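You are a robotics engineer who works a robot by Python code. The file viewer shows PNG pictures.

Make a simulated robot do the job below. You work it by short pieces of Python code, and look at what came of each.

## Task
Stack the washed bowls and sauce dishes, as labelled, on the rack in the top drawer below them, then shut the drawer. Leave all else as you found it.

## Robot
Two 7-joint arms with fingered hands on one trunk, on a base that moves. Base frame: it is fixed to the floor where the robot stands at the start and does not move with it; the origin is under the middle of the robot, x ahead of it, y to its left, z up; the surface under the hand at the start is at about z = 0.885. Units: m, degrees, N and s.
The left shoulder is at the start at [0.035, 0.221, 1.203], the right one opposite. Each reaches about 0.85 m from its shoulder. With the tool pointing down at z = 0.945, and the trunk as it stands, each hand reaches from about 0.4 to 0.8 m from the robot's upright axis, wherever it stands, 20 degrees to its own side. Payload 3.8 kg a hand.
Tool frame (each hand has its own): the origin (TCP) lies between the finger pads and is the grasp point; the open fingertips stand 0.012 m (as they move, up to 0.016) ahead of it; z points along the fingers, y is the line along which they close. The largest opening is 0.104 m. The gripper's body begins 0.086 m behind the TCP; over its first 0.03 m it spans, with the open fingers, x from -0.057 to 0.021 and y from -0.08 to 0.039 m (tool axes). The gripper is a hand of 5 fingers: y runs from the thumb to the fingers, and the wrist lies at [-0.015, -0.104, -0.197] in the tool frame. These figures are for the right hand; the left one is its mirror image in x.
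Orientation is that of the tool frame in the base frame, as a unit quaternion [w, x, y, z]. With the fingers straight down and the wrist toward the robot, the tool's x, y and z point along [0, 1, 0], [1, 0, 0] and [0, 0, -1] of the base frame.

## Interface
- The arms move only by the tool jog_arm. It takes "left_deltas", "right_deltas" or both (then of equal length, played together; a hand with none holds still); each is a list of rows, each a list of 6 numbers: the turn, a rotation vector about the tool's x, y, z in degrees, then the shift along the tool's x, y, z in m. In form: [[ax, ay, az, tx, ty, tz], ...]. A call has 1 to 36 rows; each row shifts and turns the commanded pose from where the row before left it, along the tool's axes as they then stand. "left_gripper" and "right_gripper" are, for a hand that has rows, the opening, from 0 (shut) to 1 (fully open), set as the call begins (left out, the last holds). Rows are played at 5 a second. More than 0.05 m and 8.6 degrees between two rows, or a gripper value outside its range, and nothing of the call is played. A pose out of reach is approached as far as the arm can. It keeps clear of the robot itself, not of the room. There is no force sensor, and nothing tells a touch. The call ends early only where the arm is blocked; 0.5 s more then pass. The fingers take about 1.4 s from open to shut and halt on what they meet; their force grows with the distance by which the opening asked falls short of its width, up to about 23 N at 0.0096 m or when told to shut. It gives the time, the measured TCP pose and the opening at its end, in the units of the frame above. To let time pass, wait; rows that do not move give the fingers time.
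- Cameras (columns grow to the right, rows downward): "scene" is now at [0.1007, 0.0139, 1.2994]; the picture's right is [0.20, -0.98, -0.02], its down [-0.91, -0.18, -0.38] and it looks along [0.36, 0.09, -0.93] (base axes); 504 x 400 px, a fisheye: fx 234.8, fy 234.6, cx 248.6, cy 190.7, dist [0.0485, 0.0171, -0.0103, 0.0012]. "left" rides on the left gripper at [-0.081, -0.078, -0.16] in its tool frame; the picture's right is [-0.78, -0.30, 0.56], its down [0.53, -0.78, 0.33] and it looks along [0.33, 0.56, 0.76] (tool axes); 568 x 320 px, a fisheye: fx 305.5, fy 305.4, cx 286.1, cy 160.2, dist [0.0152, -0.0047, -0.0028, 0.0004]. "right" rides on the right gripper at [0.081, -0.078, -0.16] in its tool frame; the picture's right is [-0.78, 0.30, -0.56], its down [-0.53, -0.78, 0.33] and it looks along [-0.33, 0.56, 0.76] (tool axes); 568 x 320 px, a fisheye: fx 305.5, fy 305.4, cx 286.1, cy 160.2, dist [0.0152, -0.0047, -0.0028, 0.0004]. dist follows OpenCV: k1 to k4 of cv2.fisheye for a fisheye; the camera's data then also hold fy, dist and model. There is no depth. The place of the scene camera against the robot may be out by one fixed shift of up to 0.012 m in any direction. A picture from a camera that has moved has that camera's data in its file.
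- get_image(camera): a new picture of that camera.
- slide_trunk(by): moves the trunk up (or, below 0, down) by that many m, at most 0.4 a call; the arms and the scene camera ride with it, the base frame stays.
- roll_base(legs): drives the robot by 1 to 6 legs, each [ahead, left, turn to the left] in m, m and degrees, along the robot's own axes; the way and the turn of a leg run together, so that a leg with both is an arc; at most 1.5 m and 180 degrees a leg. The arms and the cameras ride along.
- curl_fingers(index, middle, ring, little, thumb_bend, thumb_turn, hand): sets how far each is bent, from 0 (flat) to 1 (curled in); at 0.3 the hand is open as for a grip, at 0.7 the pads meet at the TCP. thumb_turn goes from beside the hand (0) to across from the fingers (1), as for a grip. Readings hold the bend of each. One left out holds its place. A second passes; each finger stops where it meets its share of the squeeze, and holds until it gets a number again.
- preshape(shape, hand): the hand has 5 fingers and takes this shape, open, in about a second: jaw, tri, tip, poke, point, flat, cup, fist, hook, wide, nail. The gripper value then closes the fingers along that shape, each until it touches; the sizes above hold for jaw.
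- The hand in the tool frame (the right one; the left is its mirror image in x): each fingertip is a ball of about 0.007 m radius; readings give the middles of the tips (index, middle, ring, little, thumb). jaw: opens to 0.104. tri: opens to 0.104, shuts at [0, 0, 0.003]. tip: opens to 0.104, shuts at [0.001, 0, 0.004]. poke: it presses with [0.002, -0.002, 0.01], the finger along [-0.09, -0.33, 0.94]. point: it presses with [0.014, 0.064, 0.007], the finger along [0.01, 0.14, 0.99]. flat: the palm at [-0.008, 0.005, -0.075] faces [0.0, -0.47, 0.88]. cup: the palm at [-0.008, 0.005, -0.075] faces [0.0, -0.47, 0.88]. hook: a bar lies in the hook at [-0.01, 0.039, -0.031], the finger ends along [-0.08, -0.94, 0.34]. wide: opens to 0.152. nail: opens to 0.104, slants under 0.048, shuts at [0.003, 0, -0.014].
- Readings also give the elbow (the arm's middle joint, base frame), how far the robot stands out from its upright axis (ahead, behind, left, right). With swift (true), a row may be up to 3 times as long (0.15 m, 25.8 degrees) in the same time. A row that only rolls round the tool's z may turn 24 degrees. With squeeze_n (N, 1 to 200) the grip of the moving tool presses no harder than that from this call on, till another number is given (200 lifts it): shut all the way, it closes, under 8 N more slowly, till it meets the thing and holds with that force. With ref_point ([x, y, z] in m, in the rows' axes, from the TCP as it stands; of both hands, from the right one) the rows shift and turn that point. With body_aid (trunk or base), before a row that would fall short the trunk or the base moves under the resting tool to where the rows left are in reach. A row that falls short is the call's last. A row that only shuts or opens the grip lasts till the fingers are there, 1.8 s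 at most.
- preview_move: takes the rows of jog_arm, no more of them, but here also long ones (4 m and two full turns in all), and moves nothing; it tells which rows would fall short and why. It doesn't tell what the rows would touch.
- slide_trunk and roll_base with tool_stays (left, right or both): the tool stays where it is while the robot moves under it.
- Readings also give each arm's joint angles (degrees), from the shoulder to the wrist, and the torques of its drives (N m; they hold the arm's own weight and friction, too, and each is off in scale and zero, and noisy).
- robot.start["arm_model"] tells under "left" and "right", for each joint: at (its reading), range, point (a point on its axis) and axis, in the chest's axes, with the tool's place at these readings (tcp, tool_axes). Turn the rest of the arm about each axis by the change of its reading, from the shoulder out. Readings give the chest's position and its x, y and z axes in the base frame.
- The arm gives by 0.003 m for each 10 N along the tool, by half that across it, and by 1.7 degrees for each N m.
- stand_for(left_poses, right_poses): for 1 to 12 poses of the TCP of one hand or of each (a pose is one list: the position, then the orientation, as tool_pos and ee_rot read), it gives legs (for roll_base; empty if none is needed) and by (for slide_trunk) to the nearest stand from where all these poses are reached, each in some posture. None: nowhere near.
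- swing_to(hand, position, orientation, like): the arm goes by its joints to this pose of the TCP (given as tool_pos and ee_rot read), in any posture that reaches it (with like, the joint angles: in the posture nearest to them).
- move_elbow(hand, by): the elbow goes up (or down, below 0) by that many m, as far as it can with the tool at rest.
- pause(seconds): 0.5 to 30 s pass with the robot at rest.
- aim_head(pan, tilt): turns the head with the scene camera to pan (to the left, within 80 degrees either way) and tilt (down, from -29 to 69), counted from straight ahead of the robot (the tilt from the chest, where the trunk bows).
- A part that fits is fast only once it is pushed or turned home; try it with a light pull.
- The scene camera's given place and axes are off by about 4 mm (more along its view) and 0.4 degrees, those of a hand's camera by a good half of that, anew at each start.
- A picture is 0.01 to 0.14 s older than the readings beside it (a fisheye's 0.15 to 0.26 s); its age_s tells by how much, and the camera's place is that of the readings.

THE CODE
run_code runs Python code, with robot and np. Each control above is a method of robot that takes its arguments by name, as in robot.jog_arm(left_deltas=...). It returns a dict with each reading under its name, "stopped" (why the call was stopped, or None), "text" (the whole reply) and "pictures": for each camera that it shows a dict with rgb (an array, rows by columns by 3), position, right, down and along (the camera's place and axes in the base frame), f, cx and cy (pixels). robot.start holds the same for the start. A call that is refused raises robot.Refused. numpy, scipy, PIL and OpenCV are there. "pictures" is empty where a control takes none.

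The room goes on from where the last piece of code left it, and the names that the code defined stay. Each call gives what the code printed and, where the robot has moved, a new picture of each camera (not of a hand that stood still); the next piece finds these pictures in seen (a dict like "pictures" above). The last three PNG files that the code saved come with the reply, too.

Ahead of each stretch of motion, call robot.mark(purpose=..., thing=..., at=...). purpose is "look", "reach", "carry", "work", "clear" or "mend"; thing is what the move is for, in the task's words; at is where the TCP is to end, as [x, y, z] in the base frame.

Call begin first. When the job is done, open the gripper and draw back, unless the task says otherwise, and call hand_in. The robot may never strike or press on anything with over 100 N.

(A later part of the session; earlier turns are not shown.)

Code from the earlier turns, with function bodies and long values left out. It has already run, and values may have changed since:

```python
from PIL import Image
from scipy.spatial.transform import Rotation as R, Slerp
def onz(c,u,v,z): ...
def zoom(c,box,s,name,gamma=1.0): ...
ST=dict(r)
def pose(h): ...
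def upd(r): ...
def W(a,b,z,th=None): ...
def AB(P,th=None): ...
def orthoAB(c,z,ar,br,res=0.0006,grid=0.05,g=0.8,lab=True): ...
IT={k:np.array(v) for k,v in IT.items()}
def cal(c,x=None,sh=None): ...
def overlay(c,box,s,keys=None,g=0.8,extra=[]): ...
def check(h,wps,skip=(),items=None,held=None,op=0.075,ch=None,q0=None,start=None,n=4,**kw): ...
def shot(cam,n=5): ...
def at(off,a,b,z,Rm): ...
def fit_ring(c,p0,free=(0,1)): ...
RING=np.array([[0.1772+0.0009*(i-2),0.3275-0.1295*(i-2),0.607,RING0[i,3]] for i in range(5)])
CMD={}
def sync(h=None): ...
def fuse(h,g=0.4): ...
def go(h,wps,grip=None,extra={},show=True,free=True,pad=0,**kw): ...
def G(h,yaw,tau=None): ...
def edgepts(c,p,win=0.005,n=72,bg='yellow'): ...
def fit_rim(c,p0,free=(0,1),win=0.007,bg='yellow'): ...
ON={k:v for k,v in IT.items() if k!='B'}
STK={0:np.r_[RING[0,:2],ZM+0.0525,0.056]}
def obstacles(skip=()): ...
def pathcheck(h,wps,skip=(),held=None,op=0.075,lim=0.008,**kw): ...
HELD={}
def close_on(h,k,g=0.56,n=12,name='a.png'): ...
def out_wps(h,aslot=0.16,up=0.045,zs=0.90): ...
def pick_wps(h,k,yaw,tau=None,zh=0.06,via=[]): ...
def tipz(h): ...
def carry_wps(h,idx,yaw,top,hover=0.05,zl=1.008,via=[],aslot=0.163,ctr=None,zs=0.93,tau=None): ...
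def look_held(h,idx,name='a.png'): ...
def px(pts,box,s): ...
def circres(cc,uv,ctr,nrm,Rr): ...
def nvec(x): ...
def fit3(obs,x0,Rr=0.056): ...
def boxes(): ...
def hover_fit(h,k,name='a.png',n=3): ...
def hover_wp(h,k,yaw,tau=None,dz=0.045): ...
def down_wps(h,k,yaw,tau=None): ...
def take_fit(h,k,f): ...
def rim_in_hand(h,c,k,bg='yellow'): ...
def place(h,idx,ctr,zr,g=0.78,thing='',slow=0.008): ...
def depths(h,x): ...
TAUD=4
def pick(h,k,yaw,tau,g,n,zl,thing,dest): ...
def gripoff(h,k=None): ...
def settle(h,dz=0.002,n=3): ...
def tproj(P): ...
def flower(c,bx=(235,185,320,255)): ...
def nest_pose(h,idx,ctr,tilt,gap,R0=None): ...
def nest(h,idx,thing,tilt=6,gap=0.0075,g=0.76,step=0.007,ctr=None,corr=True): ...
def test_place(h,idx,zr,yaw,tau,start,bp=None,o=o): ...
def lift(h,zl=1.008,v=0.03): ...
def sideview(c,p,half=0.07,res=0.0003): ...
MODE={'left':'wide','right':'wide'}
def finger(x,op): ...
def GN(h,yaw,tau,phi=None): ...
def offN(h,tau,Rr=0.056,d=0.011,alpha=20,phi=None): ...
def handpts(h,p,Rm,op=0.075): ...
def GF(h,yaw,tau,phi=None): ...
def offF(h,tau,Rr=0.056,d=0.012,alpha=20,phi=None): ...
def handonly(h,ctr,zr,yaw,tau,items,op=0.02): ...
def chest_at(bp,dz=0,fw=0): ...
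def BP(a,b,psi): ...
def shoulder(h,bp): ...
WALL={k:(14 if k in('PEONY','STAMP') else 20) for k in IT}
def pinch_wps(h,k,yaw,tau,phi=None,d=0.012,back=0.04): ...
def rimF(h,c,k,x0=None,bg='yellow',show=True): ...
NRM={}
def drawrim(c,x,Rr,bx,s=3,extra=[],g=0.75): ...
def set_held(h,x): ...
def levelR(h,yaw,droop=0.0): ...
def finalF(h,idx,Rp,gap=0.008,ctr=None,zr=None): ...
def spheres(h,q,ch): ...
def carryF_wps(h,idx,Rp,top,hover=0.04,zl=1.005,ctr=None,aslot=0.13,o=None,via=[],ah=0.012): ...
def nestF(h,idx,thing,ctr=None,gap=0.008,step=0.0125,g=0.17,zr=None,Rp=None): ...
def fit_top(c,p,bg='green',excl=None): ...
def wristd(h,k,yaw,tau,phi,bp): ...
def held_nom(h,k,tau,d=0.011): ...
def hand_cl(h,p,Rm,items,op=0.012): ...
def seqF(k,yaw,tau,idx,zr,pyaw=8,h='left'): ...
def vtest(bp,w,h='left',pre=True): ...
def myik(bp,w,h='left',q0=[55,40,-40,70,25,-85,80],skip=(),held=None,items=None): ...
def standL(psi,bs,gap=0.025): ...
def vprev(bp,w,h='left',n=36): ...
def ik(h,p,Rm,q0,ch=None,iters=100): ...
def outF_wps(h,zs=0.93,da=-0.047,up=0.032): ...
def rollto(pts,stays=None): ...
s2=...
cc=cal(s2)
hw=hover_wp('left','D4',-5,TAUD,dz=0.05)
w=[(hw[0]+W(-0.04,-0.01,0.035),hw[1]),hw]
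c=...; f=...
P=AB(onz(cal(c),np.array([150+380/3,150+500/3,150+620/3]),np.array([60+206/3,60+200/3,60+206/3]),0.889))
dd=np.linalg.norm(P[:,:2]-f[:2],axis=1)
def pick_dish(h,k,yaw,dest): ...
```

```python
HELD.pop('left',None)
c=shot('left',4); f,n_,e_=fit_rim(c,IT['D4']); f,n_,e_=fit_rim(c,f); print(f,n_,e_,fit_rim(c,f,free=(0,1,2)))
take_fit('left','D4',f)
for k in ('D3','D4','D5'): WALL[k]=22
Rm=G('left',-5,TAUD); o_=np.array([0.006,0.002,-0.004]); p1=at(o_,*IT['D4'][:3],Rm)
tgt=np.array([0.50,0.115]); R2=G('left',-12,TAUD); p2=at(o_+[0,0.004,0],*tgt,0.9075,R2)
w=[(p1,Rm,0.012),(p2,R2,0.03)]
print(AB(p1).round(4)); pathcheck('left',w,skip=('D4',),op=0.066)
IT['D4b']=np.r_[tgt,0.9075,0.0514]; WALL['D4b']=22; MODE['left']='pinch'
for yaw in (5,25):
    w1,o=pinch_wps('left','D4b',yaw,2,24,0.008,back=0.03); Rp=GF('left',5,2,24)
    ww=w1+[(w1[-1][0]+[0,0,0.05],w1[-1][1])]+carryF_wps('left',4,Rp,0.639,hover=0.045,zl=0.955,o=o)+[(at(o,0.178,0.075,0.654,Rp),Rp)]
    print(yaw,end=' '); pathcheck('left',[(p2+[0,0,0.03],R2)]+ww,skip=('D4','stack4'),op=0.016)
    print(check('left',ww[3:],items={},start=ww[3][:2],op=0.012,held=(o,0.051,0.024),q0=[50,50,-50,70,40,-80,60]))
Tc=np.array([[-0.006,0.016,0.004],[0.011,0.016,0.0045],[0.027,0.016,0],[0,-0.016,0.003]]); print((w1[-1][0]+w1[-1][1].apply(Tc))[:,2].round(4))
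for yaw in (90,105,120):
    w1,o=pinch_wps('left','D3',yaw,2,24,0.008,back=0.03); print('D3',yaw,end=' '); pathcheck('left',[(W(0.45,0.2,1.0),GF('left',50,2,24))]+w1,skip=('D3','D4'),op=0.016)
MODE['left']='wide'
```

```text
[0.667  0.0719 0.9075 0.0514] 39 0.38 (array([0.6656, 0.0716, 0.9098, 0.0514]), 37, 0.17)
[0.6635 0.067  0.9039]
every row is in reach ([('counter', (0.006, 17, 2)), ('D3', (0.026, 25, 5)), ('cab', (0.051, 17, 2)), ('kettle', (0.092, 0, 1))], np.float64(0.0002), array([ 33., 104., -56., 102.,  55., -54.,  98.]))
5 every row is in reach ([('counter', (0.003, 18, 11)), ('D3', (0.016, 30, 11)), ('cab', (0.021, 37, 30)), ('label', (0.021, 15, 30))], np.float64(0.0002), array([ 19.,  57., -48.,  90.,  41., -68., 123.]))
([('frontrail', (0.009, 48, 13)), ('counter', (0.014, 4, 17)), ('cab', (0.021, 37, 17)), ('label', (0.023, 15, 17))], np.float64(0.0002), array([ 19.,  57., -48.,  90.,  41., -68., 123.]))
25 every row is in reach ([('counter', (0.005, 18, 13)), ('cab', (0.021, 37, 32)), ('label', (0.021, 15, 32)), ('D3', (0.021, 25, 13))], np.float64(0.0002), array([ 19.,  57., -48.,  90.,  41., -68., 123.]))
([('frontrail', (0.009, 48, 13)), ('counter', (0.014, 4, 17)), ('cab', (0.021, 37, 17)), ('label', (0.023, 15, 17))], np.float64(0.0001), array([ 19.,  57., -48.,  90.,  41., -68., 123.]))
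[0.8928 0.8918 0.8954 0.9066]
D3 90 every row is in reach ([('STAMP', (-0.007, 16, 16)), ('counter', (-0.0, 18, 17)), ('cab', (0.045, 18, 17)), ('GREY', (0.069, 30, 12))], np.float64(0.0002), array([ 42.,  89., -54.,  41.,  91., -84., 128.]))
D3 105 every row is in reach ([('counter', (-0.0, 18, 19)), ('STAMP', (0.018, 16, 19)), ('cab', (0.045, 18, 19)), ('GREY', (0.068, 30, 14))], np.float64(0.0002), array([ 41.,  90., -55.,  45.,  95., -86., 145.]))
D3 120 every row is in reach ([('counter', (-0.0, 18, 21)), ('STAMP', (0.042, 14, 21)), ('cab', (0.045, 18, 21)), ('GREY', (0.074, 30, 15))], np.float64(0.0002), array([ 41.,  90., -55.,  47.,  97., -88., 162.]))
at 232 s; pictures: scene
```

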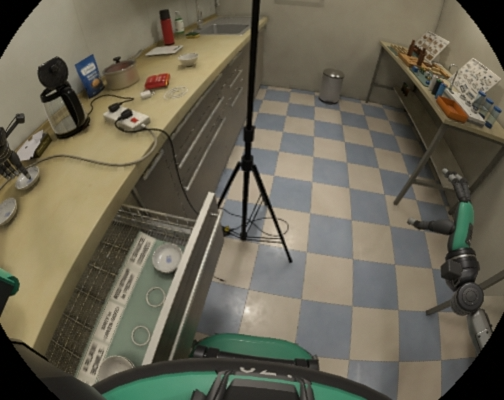

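```python
Rm=G('left',-12,TAUD); o_=np.array([0.009,0.001,-0.0045]); p1=at(o_,*IT['D4'][:3],Rm); p2=at(o_+[0,0.005,0],*tgt,0.9075,Rm)
robot.mark(purpose='mend',thing='sauce dish',at=[float(x) for x in p2])
w=[(p1+[0,0,0.015],Rm,0.01),(p1,Rm,0.01)]
if go('left',w,grip=0.78,pad=1):
    go('left',[(p2,Rm,0.025)],vstart=0.008,acc=0.008,free=False)
    c=shot('left',4); IT['D4'][:2]=tgt; f,n_,e_=fit_rim(c,IT['D4']); print(f,n_,e_,tipz('left'))
    overlay(c,(150,60,440,320),3,keys=[],extra=[f],g=0.75).save('a.png')
```

```text
left rows 7 at [0.6631 0.0634 0.9037] err [-0.0001 -0.0008  0.0001] rot 0.2 open 0.1182 q [51.4, 71.5, -42.6, 40.3, 54.3, -53.5, 47.2] t 234.9
left rows 9 at [0.4904 0.106  0.9043] err [-0.0018 -0.0012  0.0007] rot 0.3 open 0.1182 q [29.8, 104.4, -53.1, 101.8, 54.7, -54.1, 99.1] t 237.1
[0.5089 0.1215 0.9075 0.0514] 18 0.21 [0.9059 0.9041 0.9062 0.9246 0.9071]
at 237 s; pictures: scene, left, a.png
```

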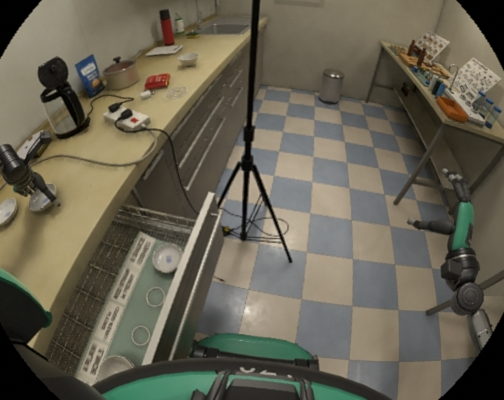

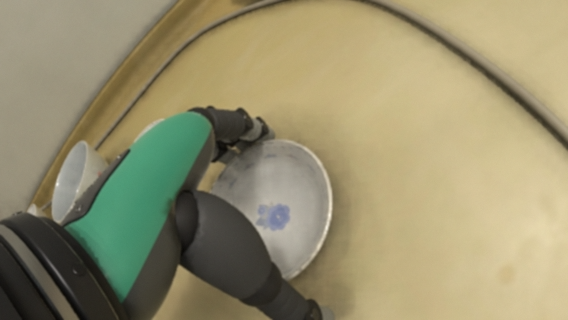

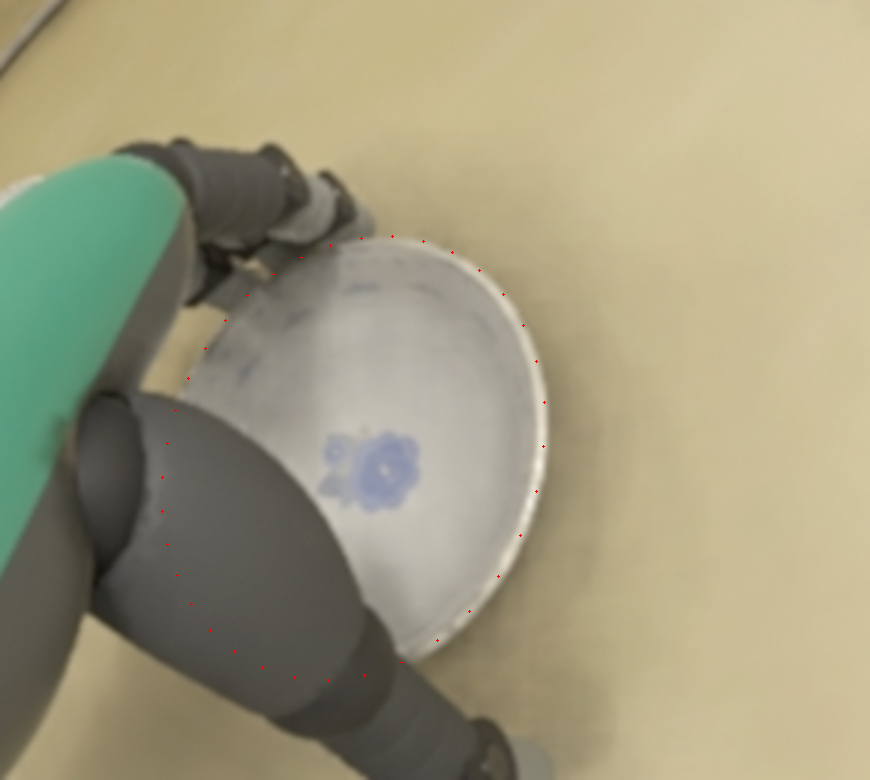

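```python
take_fit('left','D4',f); MODE['left']='pinch'
p0,R0=CMD['left']
w1,o=pinch_wps('left','D4',-6,2,24,0.0072,back=0.022)
wa=[(p0+R0.apply([0,0.006,0])+[0,0,0.008],R0,0.012),(p0+R0.apply([0,0.012,0])+[0,0,0.032],R0,0.02)]
pathcheck('left',wa+w1,skip=('D4',),op=0.016)
robot.mark(purpose='reach',thing='sauce dish',at=[float(x) for x in w1[-1][0]])
go('left',wa,vend=0.03)
go('left',[(w1[0][0]+[0,0,0.01],w1[0][1],0.012)],grip=0.125,w=6,vend=0.015); ca=shot('left',4); f,n_,e_=fit_rim(ca,IT['D4']); print(ST['left_opening'],f,n_,e_,fit_rim(ca,f,free=(0,1,2)))
overlay(ca,(150,110,460,320),3,keys=[],extra=[f],g=0.75).save('a.png')
```

```text
every row is in reach ([('counter', (0.001, 18, 8)), ('D3', (0.011, 30, 8)), ('cab', (0.046, 18, 8)), ('STAMP', (0.129, 36, 8))], np.float64(0.0002), array([ 36.,  85., -39.,  59.,  81., -72.,  54.]))
left rows 3 at [0.5018 0.1034 0.9354] err [-0.0022 -0.0012 -0.0002] rot 0.3 open 0.1182 q [31.3, 106.5, -50.8, 100.6, 59.7, -55.3, 93.5] t 238.9
left rows 16 at [0.565  0.1145 0.9345] err [ 0.0017 -0.0001 -0.0011] rot 0.2 open 0.018 q [39.6, 85.5, -37.4, 59.0, 79.0, -76.4, 53.2] t 242.6
0.018 [0.5072 0.1203 0.9075 0.0514] 36 0.3 (array([0.5076, 0.12  , 0.9096, 0.0514]), 35, 0.05)
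at 243 s; pictures: scene, left, a.png
```

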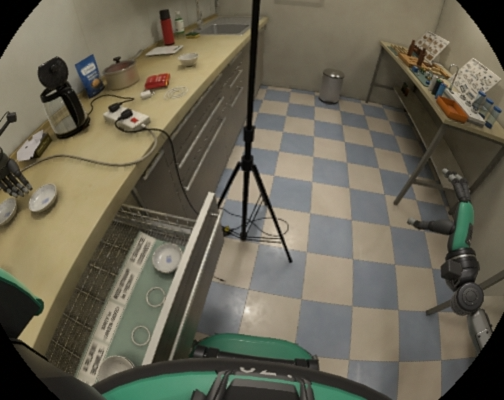

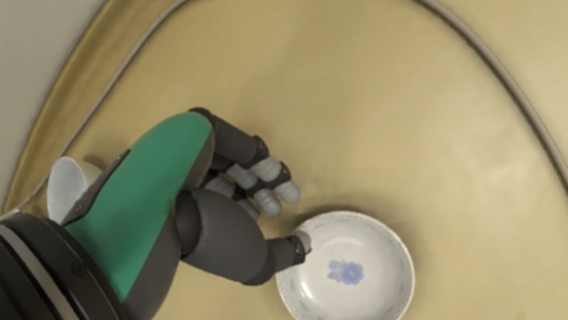

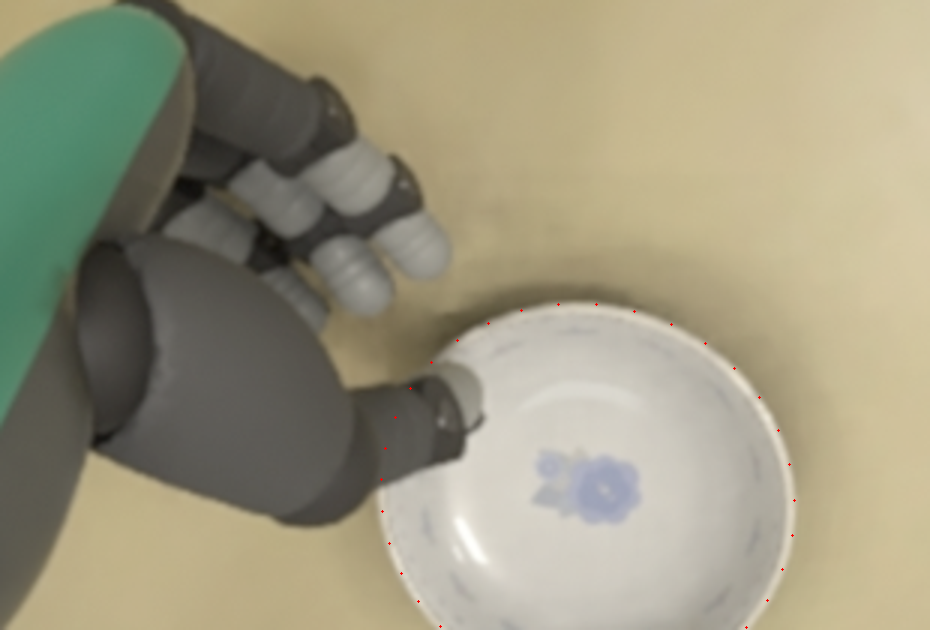

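```python
def pinch_pick(h,k,yaw,tau,phi,d,thing,dest,up=0.035,dphi=0,inw=0.0015,n=20):
    w1,o=pinch_wps(h,k,yaw,tau,phi,d); Rm=w1[-1][1]; y_=Rm.apply([0,1,0]); y_[2]=0; y_/=np.linalg.norm(y_)
    w1=[(x[0]-inw*y_,)+tuple(x[1:]) for x in w1[1:]]
    if not go(h,w1,free=False): return None,None
    print('tips z',tipz(h))
    upd(robot.jog_arm(**{h+'_deltas':[[0.]*6],h+'_gripper':0.0,'squeeze_n':n})); HELD[h]=(k,o); NRM[h]=Rm.inv().apply([0,0,1.])
    cb=shot(h,3); print('closed',ST[h+'_opening'],ST[h+'_fingertips'],tipz(h)); x=rimF(h,cb,k)
    robot.mark(purpose='carry',thing=thing,at=[float(v) for v in dest])
    p0,R0=CMD[h]; R1=R.from_rotvec(np.cross([0,0,1],y_)*np.radians(dphi))*R0
    go(h,[(p0+[0,0,up],R1,0.014)],vstart=0.008,vend=0.018,free=False); ON.pop(k,None)
    c1_=shot(h,4); x=rimF(h,c1_,k); print(ST[h+'_opening'],ST[h+'_fingertips'])
    if x is not None: depths(h,x)
    bx=(190,150,450,320) if h=='left' else (118,150,378,320)
    Image.fromarray(np.vstack([np.array(zoom(cb,bx,3,'t.jpg',0.75)),np.array(drawrim(c1_,x,IT[k][3],bx))])).save('a.png'); return c1_,x
take_fit('left','D4',np.r_[0.5075,0.1201,f[2:]])
c1_,x=pinch_pick('left','D4',-6,2,24,0.0072,'sauce dish',W(0.226,0.078,0.65))
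```

```text
left rows 3 at [0.5537 0.1139 0.9045] err [0.0009 0.0015 0.0009] rot 0.3 open 0.018 q [35.4, 85.8, -39.6, 61.4, 81.3, -71.3, 56.2] t 243.7
tips z [0.8941 0.894  0.8961 0.906  0.9087]
closed 0.0021 [[-0.0063, 0.0059, 0.0031], [0.0103, 0.0067, 0.0027], [0.0275, 0.0015, 0.0013], [0.0423, 0.0045, -0.0124], [-0.0011, -0.0063, 0.0016]] [0.8994 0.8989 0.9017 0.9125 0.9055]
rim [0.5108 0.1203 0.91   0.0078 0.0024] n 48 res 0.02 off [ 0.0025 -0.0418  0.0124] droop -0.4 side 0.2
left rows 3 at [0.5543 0.113  0.9388] err [0.0014 0.0006 0.0002] rot 0.1 open 0.0019 q [37.7, 87.7, -37.5, 62.9, 80.6, -75.8, 55.9] t 246.3
rim [ 0.5084  0.1208  0.933  -0.2414  0.004 ] n 56 res 0.07 off [ 0.0038 -0.0401  0.0239] droop 13.9 side -1.2
0.0019 [[-0.0062, 0.0054, 0.0028], [0.0106, 0.0057, 0.003], [0.0275, 0.0015, 0.0013], [0.0423, 0.0045, -0.0124], [-0.0003, -0.0069, 0.003]]
off [ 0.0038 -0.0401  0.0239] depth [0.0107 0.0119 0.0088 0.0005 0.0036] radial [0.05   0.0494 0.0522 0.0692 0.0393]
at 246 s; pictures: scene, left, a.png
```

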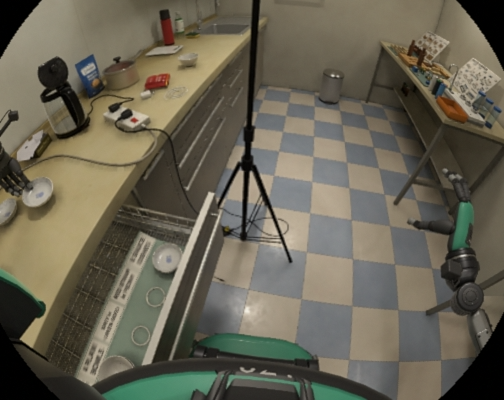

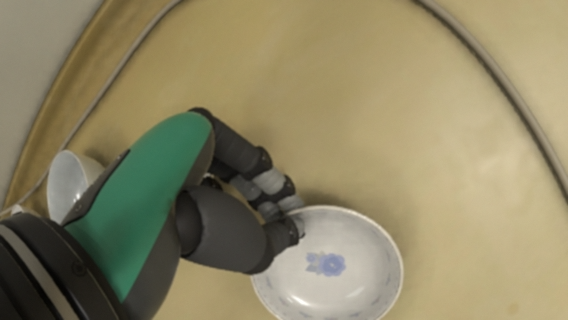

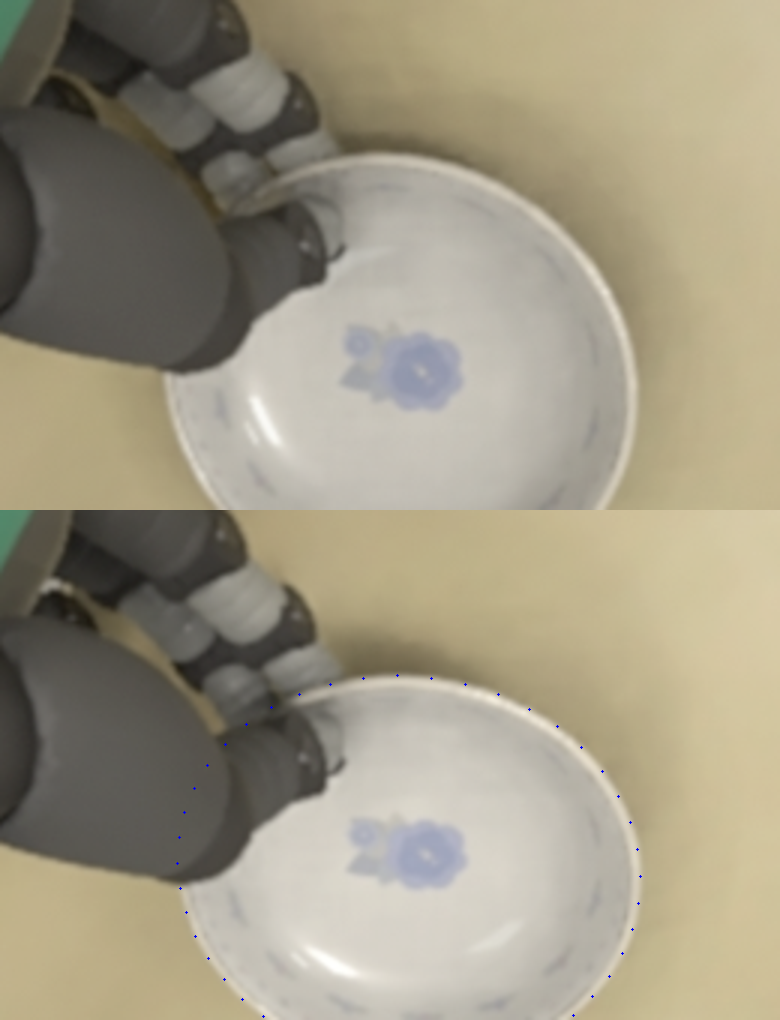

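```python
set_held('left',x); o=HELD['left'][1]
def best_place(h,idx,drs=(4,6,8,10,12),yaws=range(-15,31,5),need=0.010,zr=None,gap=0.008):
    items={'s%d'%i:v for i,v in STK.items() if i!=idx}; out=None
    for dr in drs:
        r_=[]
        for y in yaws:
            Rp=levelR(h,y,dr); ctr=(STK[idx][:2] if idx in STK else RING[idx][:2])-np.array([0.002 if idx in STK else 0.05*np.sin(np.radians(dr)),0])
            p,z_=finalF(h,idx,Rp,gap,ctr,zr); r_.append((hand_cl(h,p,Rp,items,0.02)[0],y))
        b=max(r_); out=(dr,b[1],b[0])
        if b[0][0]>=need: break
    print('place',out); return out[0],out[1]
dr,py=best_place('left',4); Rp=levelR('left',py,dr)
w=[(at(o,0.335,0.09,0.94,Rp),Rp)]
if pathcheck('left',w,op=0.008,held=(o,0.051,0.03),lim=0.004):
    go('left',w,vend=0.025); c2_=shot('left',4); x=rimF('left',c2_,'D4'); print(ST['left_opening'],ST['left_fingertips'])
    if x is not None: depths('left',x)
    Image.fromarray(np.vstack([np.array(zoom(x_,(200,150,440,320),4,'t.jpg',0.75)) for x_ in (c1_,c2_)])).save('a.png')
```

```text
place (10, 10, (0.011, 'counter', 4))
every row is in reach ([('counter', (0.019, 54, 0)), ('D3', (0.052, 30, 0)), ('cab', (0.064, 54, 0)), ('kettle', (0.133, 0, 0))], np.float64(0.0001), array([ 45., 100., -52., 103.,  85., -76., 104.]))
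left rows 6 at [0.382  0.095  0.9446] err [ 0.0006 -0.0008  0.0019] rot 0.2 open 0.0019 q [33.3, 102.1, -42.6, 102.5, 87.9, -73.4, 103.9] t 248.0
rim [ 0.3352  0.0885  0.9398 -0.1851 -0.0269] n 54 res 0.05 off [ 0.0034 -0.0394  0.0263] droop 10.8 side 0.3
0.0019 [[-0.0062, 0.0054, 0.0028], [0.0106, 0.0057, 0.003], [0.0275, 0.0015, 0.0013], [0.0423, 0.0045, -0.0124], [-0.0003, -0.0069, 0.003]]
off [ 0.0034 -0.0394  0.0263] depth [ 0.0094  0.0104  0.0072 -0.001   0.0021] radial [0.0506 0.0502 0.0532 0.0703 0.0401]
at 248 s; pictures: scene, left, a.png
```

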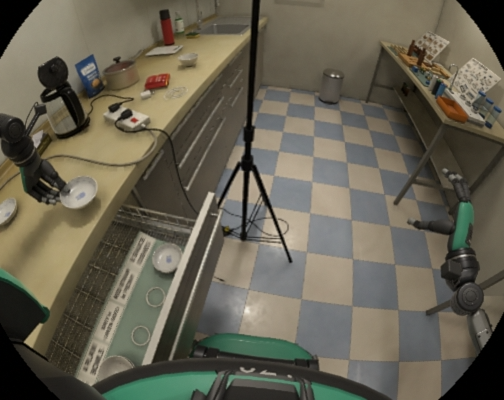

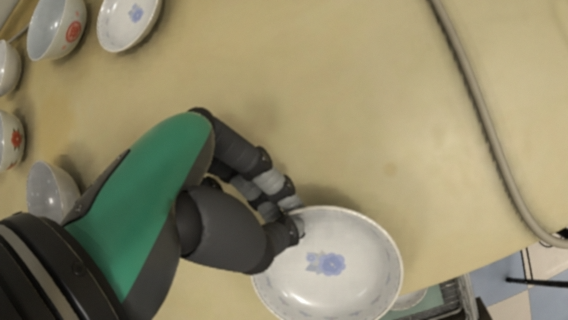

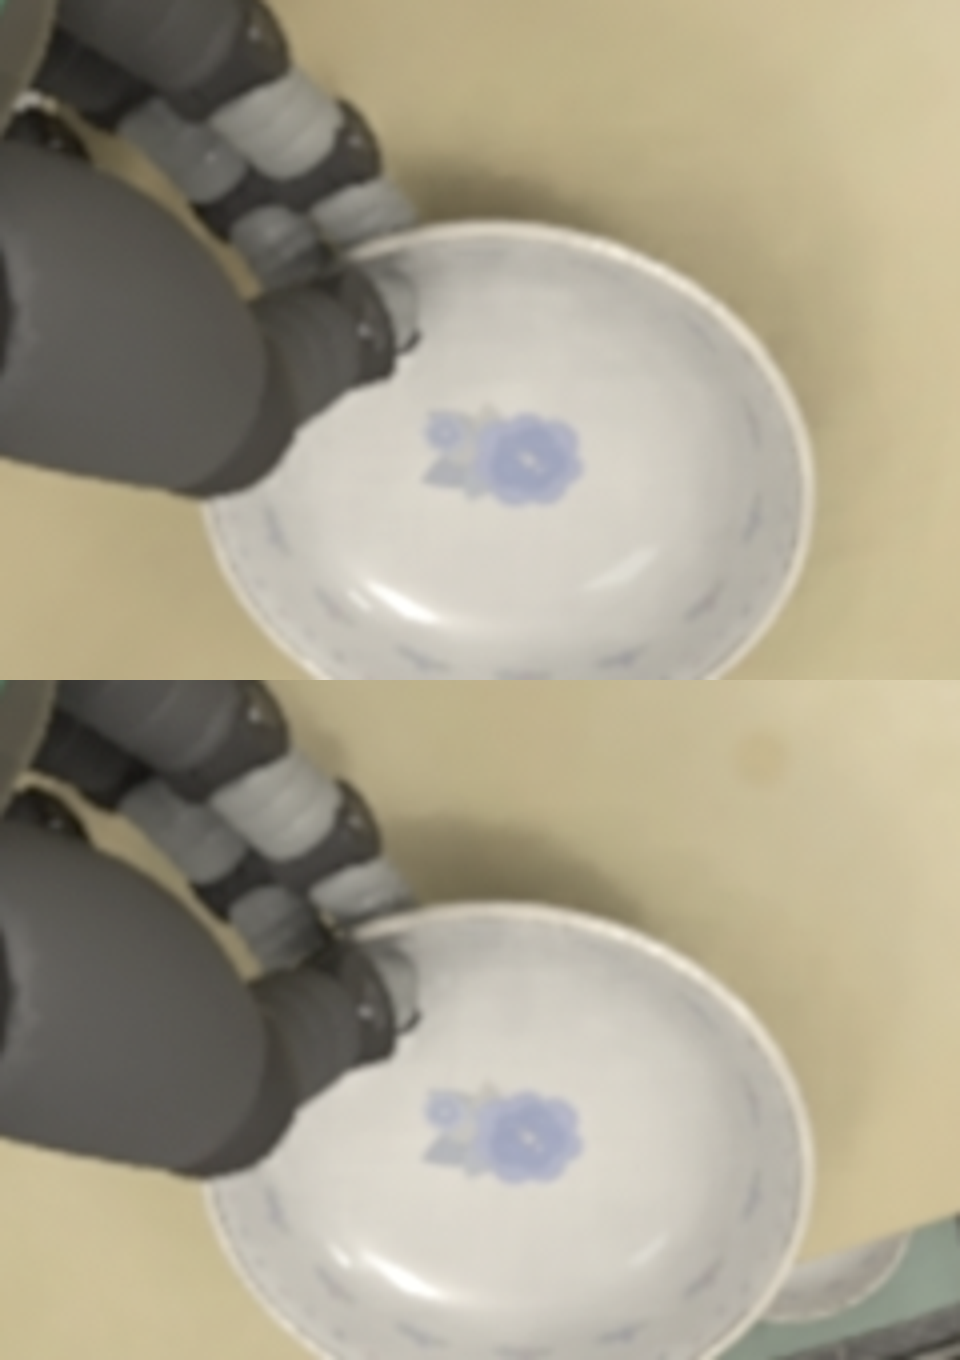

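```python
def look_F(h,idx,k,name='a.png'):
    c=shot(h,5); x=rimF(h,c,k,bg='green'); tp,tR=pose(h); xp=np.r_[AB(tp+tR.apply(HELD[h][1])),AB(tR.apply(NRM[h]))[:2]]; print('model',xp.round(4))
    ex=[STK[i] if i in STK else RING[i] for i in (idx-1,idx,idx+1) if 0<=i<5]
    drawrim(c,xp if x is None else x,IT[k][3],(170,130,500,320) if h=='left' else (68,130,398,320),extra=ex).save(name); return c,x
p,zr=finalF('left',4,Rp)
w=carryF_wps('left',4,Rp,STK[4][2],hover=0.048,zl=0.945,aslot=0.132)
pathcheck('left',w+[(p+[0,0,0.015],Rp),(p,Rp)],skip=('stack4',),held=(o,0.051,0.028),op=0.008)
if pathcheck('left',w,skip=('stack4',),held=(o,0.051,0.028),op=0.008):
    go('left',w,vstart=0.03); c,x=look_F('left',4,'D4'); s=shot('scene',5); print(AB(np.array(ST['left_elbow'])))
    overlay(s,(110,200,230,330),7,keys=[],extra=[STK[4],RING[3]],g=0.7).save('b.png')
```

```text
every row is in reach ([('counter', (0.002, 4, 13)), ('frontrail', (0.008, 48, 9)), ('cab', (0.018, 37, 13)), ('label', (0.025, 15, 13))], np.float64(0.0001), array([ 18.,  60., -49.,  91.,  45., -64., 128.]))
every row is in reach ([('frontrail', (0.013, 48, 10)), ('counter', (0.022, 0, 12)), ('panel', (0.027, 48, 7)), ('cab', (0.031, 37, 12))], np.float64(0.0001), array([ 19.,  64., -48.,  99.,  47., -69., 131.]))
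left rows 12 at [0.2133 0.0781 0.6884] err [-0.0001 -0.0003 -0.0013] rot 0.3 open 0.0015 q [21.6, 65.1, -51.7, 98.7, 48.4, -67.3, 131.7] t 250.9
rim [ 0.1675  0.0713  0.6826 -0.2207 -0.0731] n 59 res 0.04 off [ 0.0028 -0.0381  0.0268] droop 13.3 side -2.0
model [ 0.1669  0.0723  0.686  -0.1664 -0.0297]
[0.3125598  0.37645969 1.0667    ]
at 251 s; pictures: scene, left, a.png, b.png
```

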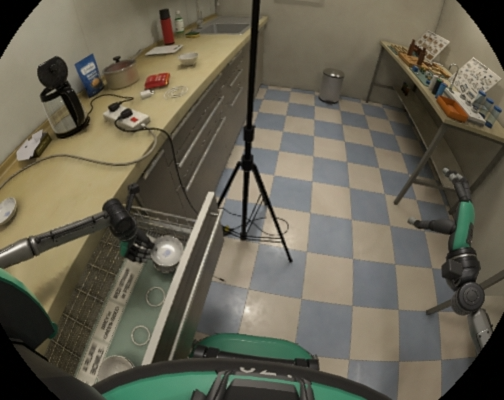

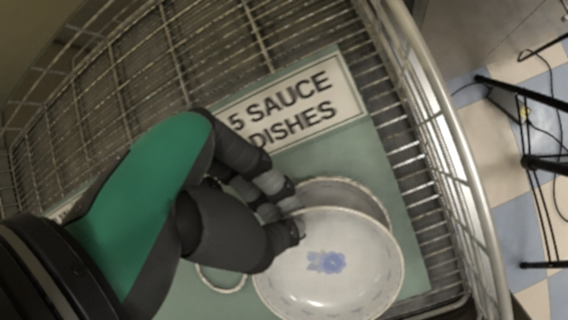

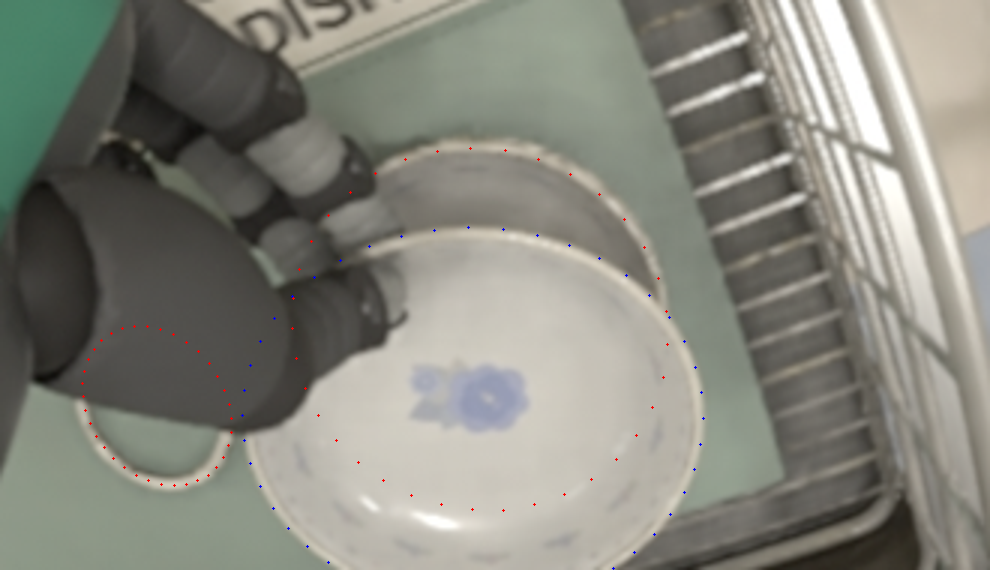

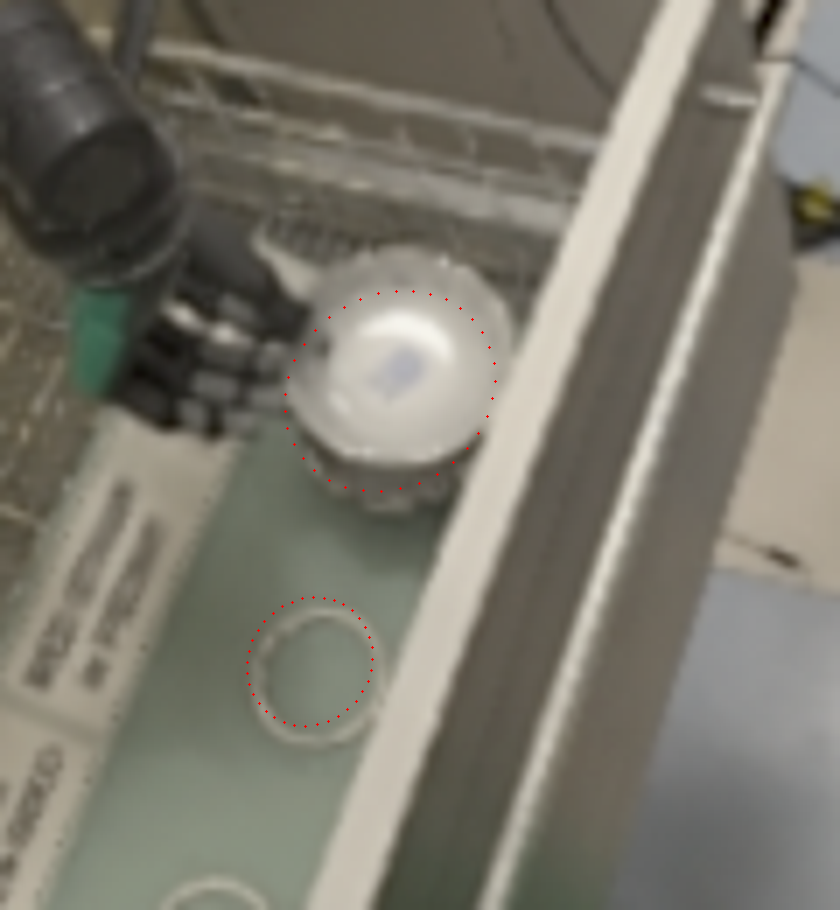

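```python
HELD['left']=('D4',np.array([0.0033,-0.0392,0.0255])); STK[4][2]=0.640
if nestF('left',4,'sauce dish',ctr=(0.1785,0.075),step=0.009,g=0.15):
    STK[4][0]=0.180; c=shot('left',6); fit_top(c,STK[4]); s=shot('scene',5); overlay(s,(110,200,230,330),7,keys=[],extra=[STK[4],RING[3]],g=0.7).save('b.png')
```

```text
rim z 0.6485, above seat -0.0005
every row is in reach ([('counter', (0.003, 4, 4)), ('cab', (0.019, 37, 2)), ('label', (0.024, 15, 4)), ('railR', (0.092, 34, 0))], np.float64(0.0001), array([ 18.,  60., -49.,  92.,  45., -64., 128.]))
left rows 5 at [0.2246 0.0819 0.6528] err [-0.0002  0.0003 -0.0001] rot 0.2 open 0.0014 q [20.5, 61.7, -52.6, 91.8, 46.8, -63.1, 129.4] t 252.4
dtorque [ 0.2 -0.7 -0.6 -0.2  0.1  0.1 -0.1] tips z [0.6479 0.6485 0.6495 0.6593 0.6545]
left opening 0.0243 tips [[-0.0055, 0.0178, 0.0039], [0.0107, 0.0183, 0.0039], [0.0278, 0.019, 0.0], [0.0429, 0.0206, -0.0128], [-0.0003, -0.0192, 0.0019]] t 254.0
top [ 0.178   0.0733  0.6455  0.0047 -0.0039] 62 res 0.08 tilt 0.4
at 254 s; pictures: scene, left, a.png, b.png
```

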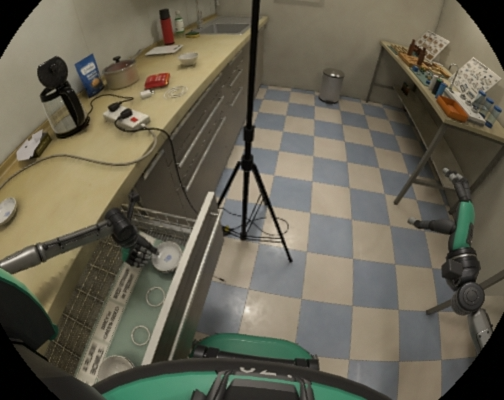

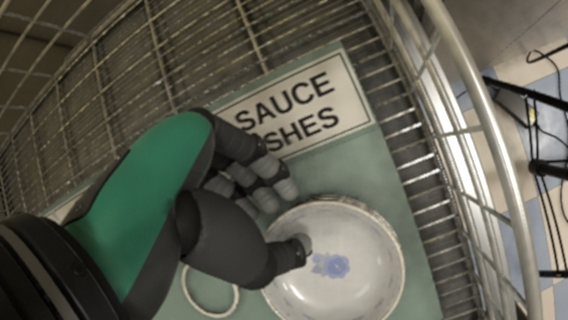

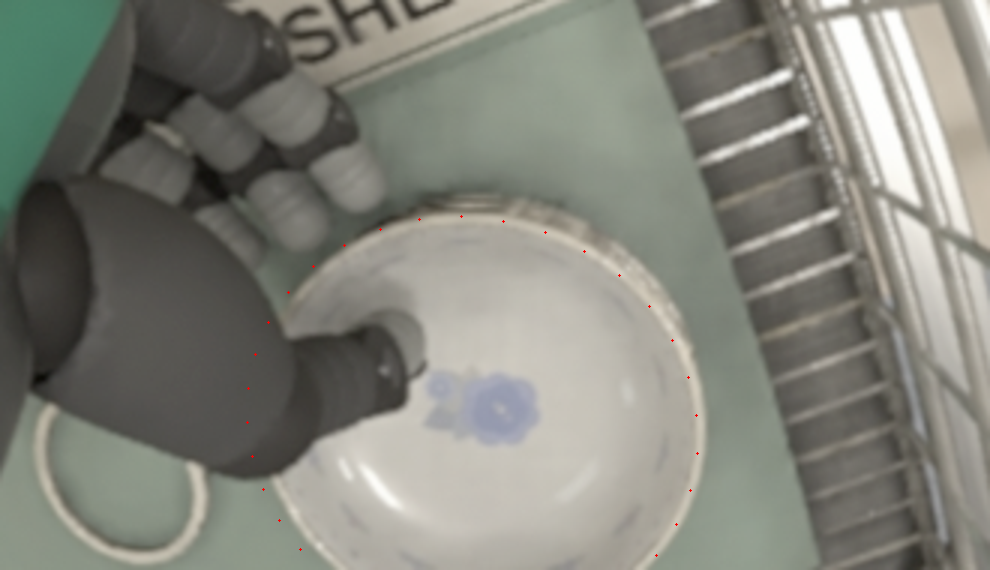

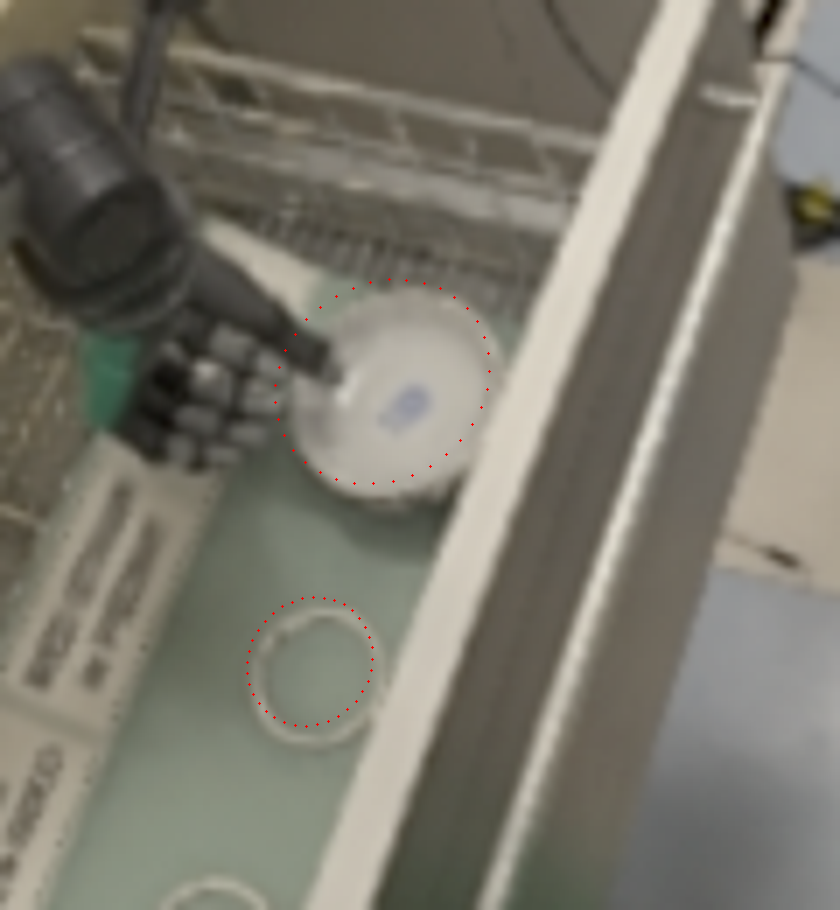

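```python
STK[4]=np.array([0.1785,0.074,0.6455,0.051])
def goto_pinch(h,k,yaw,tau,phi,d,thing,g=0.125,back=0.035,via=None,skip=(),out=True,lim=0.004,zv=0.99,**kw):
    w1,o=pinch_wps(h,k,yaw,tau,phi,d,back=back); w=outF_wps(h,**kw) if out else []
    pa,Ra=(w[-1][:2] if w else CMD[h]); A_=AB(pa); B_=AB(w1[0][0]); sl=Slerp([0,1],R.concatenate([Ra,w1[0][1]]))
    if via is None:
        via=[(W(*(A_[:2]+0.15*(B_[:2]-A_[:2])),zv),sl(0.2)),(W(*(A_[:2]+0.9*(B_[:2]-A_[:2])),max(zv,B_[2]+0.02)),sl(0.95))]
    w=w+via+[w1[0]]
    pathcheck(h,w+w1[1:],skip=tuple(skip)+(k,),op=0.007+g*0.076)
    if not pathcheck(h,w,skip=tuple(skip),op=0.007+g*0.076,lim=lim): return None,None
    robot.mark(purpose='reach',thing=thing,at=[float(x) for x in w1[-1][0]])
    if not go(h,w,grip=g,vend=0.018): return None,None
    c=shot(h,4); f,n_,e_=fit_rim(c,IT[k]); print('fit',k,f,n_,e_,'map',IT[k].round(4),fit_rim(c,f,free=(0,1,2))[0],'elbow',AB(np.array(ST[h+'_elbow'])).round(3))
    overlay(c,(170,130,500,320) if h=='left' else (68,130,398,320),3,keys=[],extra=[f],g=0.75).save('b.png'); return c,(f if e_<0.6 else None)
IT['D3'][:2]=[0.644,0.211]; ON['D3']=IT['D3']
c,f=goto_pinch('left','D3',108,2,26,0.0072,'sauce dish',skip=('stack4',))
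```

```text
every row is in reach ([('counter', (-0.0, 18, 24)), ('cab', (0.021, 37, 0)), ('STAMP', (0.022, 16, 24)), ('label', (0.037, 15, 0))], np.float64(0.0002), array([ 44.,  94., -62.,  49., 100., -83., 149.]))
every row is in reach ([('counter', (0.007, 4, 0)), ('D3', (0.018, 18, 22)), ('cab', (0.021, 37, 0)), ('STAMP', (0.024, 15, 22))], np.float64(0.0001), array([ 51.,  98., -65.,  54.,  99., -87., 150.]))
left rows 23 at [0.6288 0.2669 0.9411] err [0.0001 0.0015 0.0026] rot 0.2 open 0.0199 q [34.1, 100.1, -54.5, 54.3, 104.9, -83.9, 149.9] t 259.0
fit D3 [0.6389 0.2045 0.9075 0.0512] 17 0.3 map [0.644  0.211  0.9075 0.0512] [0.6392 0.2055 0.9088 0.0512] elbow [0.345 0.436 1.235]
at 259 s; pictures: scene, left, b.png
```

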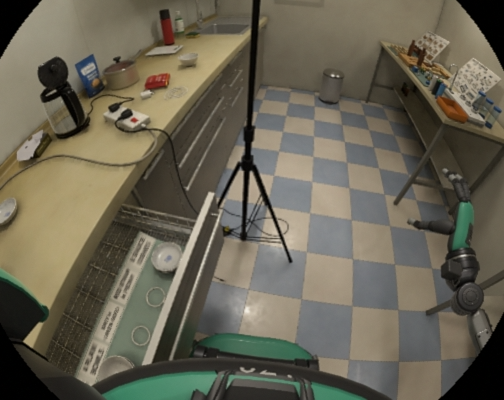

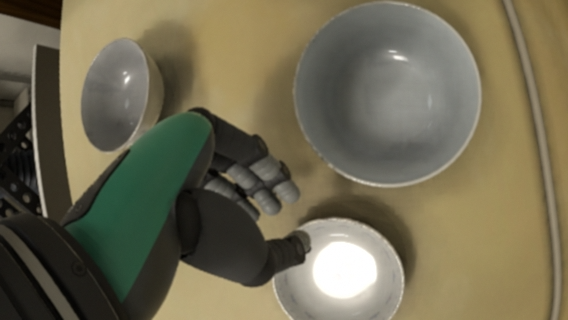

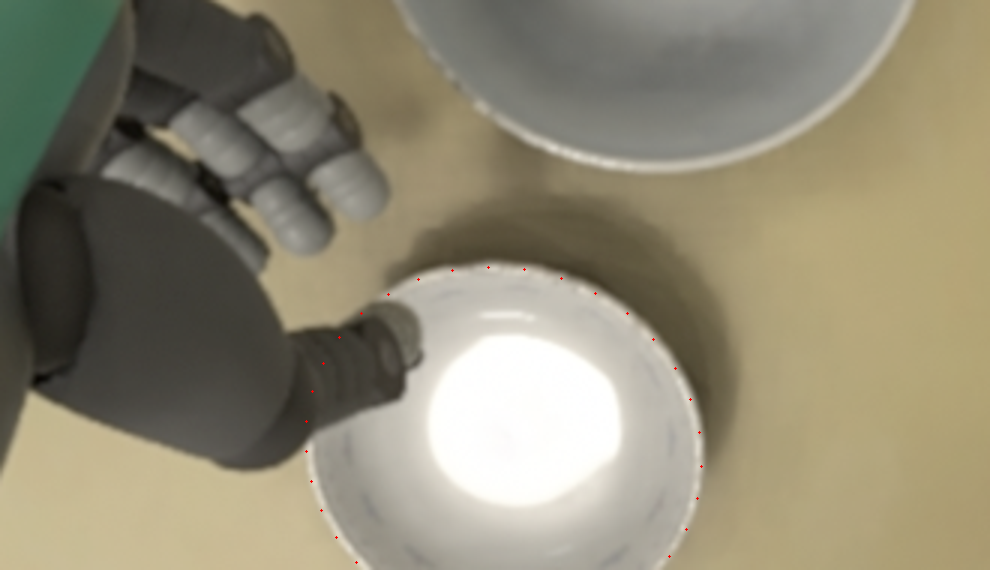

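```python
def carry_on(h,k,idx,x,zl,via=[],hover=0.048,aslot=0.132,height=0.028,drs=(4,6,8,10,12),zr=None,need=0.010,lim=0.004,top=None):
    set_held(h,x); o=HELD[h][1]; dr,py=best_place(h,idx,drs=drs,zr=zr,need=need); Rp=levelR(h,py,dr); p,z_=finalF(h,idx,Rp,zr=zr)
    top=STK[idx][2] if top is None else top
    w=carryF_wps(h,idx,Rp,top,hover=hover,zl=zl,aslot=aslot,via=via(Rp,o) if callable(via) else via,ctr=STK[idx][:2] if idx in STK else None)
    if not pathcheck(h,w,skip=('stack%d'%idx,),held=(o,IT[k][3],height),op=0.008,lim=lim): return None,None
    if not go(h,w): return None,None
    return look_F(h,idx,k,'b.png')
take_fit('left','D3',np.r_[0.6392,0.2055,f[2:]])
c1_,x=pinch_pick('left','D3',108,2,26,0.0072,'sauce dish',W(0.226,0.078,0.66),inw=0.002,up=0.04)
```

```text
left rows 3 at [0.6258 0.2501 0.9053] err [-0.0017  0.0005  0.0018] rot 0.2 open 0.0199 q [33.6, 94.0, -52.5, 50.7, 100.9, -82.6, 151.0] t 260.2
tips z [0.8942 0.8945 0.8964 0.9067 0.91  ]
closed 0.0001 [[-0.0062, 0.0052, 0.0038], [0.0106, 0.0041, 0.004], [0.0281, -0.0002, 0.0013], [0.0428, 0.0014, -0.0125], [-0.0009, -0.0073, 0.0024]] [0.8997 0.8994 0.9032 0.9143 0.9063]
rim [0.6403 0.2035 0.9097 0.0098 0.0046] n 23 res 0.09 off [ 0.0011 -0.0457  0.0174] droop -0.1 side -0.6
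left rows 4 at [0.6267 0.25   0.9451] err [-0.0008  0.0005  0.0016] rot 0.3 open 0.0001 q [35.0, 96.9, -49.4, 52.7, 99.5, -87.3, 151.5] t 263.2
rim [ 0.6405  0.2018  0.9441  0.0234 -0.1148] n 41 res 0.05 off [ 0.0026 -0.0446  0.0228] droop 6.7 side 0.7
0.0001 [[-0.0093, 0.0021, 0.0038], [0.0102, 0.0037, 0.0047], [0.0281, -0.0002, 0.0013], [0.0428, 0.0014, -0.0125], [-0.0015, -0.0083, 0.0023]]
off [ 0.0026 -0.0446  0.0228] depth [ 0.009   0.0111  0.0065 -0.0039  0.0023] radial [0.051  0.051  0.0551 0.0704 0.0418]
at 263 s; pictures: scene, left, a.png
```

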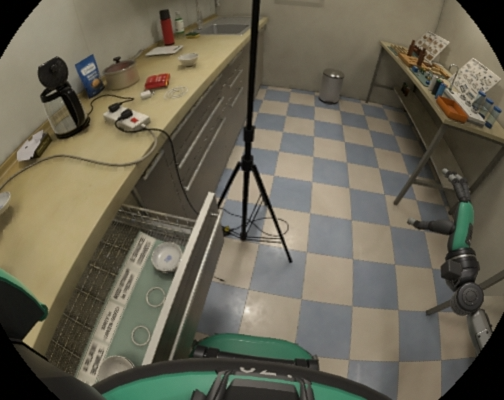

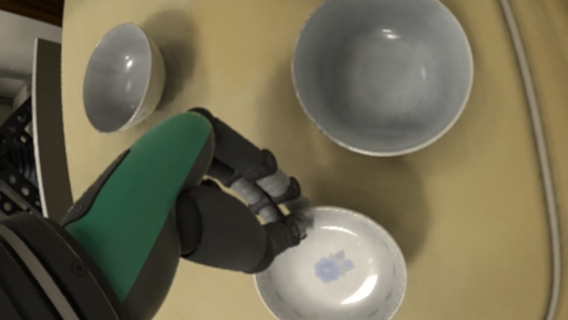

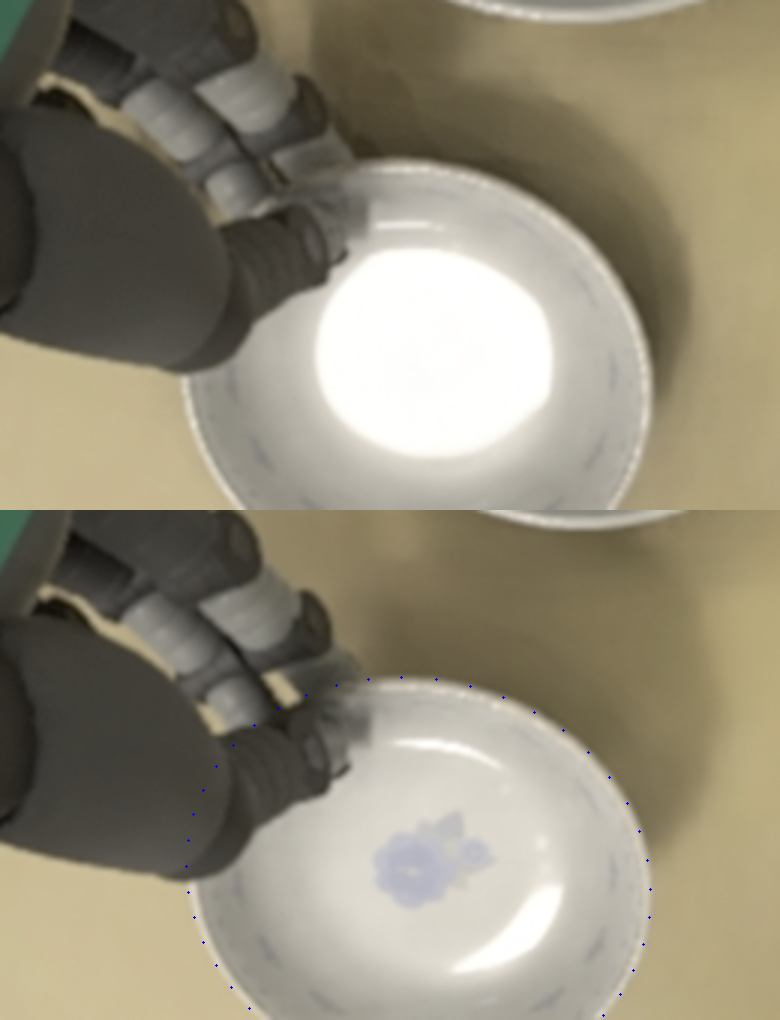

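```python
def to_edge(h,k,idx,x,pt,z,height,zr=None,via=[],drs=(4,6,8,10,12),lim=0.004):
    set_held(h,x); o=HELD[h][1]; dr,py=best_place(h,idx,zr=zr,drs=drs); Rp=levelR(h,py,dr)
    w=(via(Rp,o) if callable(via) else list(via))+[(at(o,pt[0],pt[1],z,Rp),Rp)]
    if not pathcheck(h,w,op=0.008,held=(o,IT[k][3],height),lim=lim): return None,None,False
    ok=go(h,w,vend=0.03); c2_=shot(h,3); x2=rimF(h,c2_,k); print(ST[h+'_opening'],ST[h+'_fingertips'])
    if x2 is None: return c2_,None,False
    depths(h,x2); tp,tR=pose(h); n=nvec(x2[3:]); dn=np.degrees(np.arccos(min(1,tR.inv().apply(n)@NRM[h]))); T=tp+tR.apply(np.array(ST[h+'_fingertips'])); dep=-(T-W(*x2[:3]))@n
    print('turned in the pinch %.1f'%dn); return c2_,x2,(ok and dn<7 and dep[1]>0.007)
c2_,x2,ok=to_edge('left','D3',4,x,(0.335,0.095),0.945,0.03)
if c2_ is not None: Image.fromarray(np.vstack([np.array(zoom(x_,(200,150,440,320),3,'t.jpg',0.75)) for x_ in (c1_,c2_)])).save('a.png')
if ok: c,x=carry_on('left','D3',4,x2,0.95)
```

```text
place (6, 10, (0.011, 'counter', 4))
every row is in reach ([('counter', (0.028, 54, 2)), ('STAMP', (0.038, 15, 0)), ('cab', (0.073, 54, 2)), ('GREY', (0.087, 30, 2))], np.float64(0.0002), array([ 47., 100., -53., 102.,  84., -79., 102.]))
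left rows 14 at [0.3845 0.1027 0.9446] err [-0.0002  0.001  -0.0007] rot 0.3 open 0.0001 q [36.7, 101.5, -45.0, 102.7, 86.1, -76.5, 103.1] t 266.4
rim [ 0.3416  0.087   0.9291 -0.451   0.4025] n 29 res 0.79 off [-0.007  -0.0333  0.0342] droop 21.9 side 28.4
0.0001 [[-0.0006, 0.0065, 0.004], [0.0107, 0.0, 0.0019], [0.0281, -0.0002, 0.0013], [0.0428, 0.0014, -0.0125], [-0.0026, -0.0058, 0.0026]]
off [-0.007  -0.0333  0.0342] depth [ 0.0077 -0.0032 -0.0118 -0.0252 -0.0007] radial [0.0498 0.0495 0.0572 0.0723 0.0421]
turned in the pinch 33.8
at 266 s; pictures: scene, left, a.png
```

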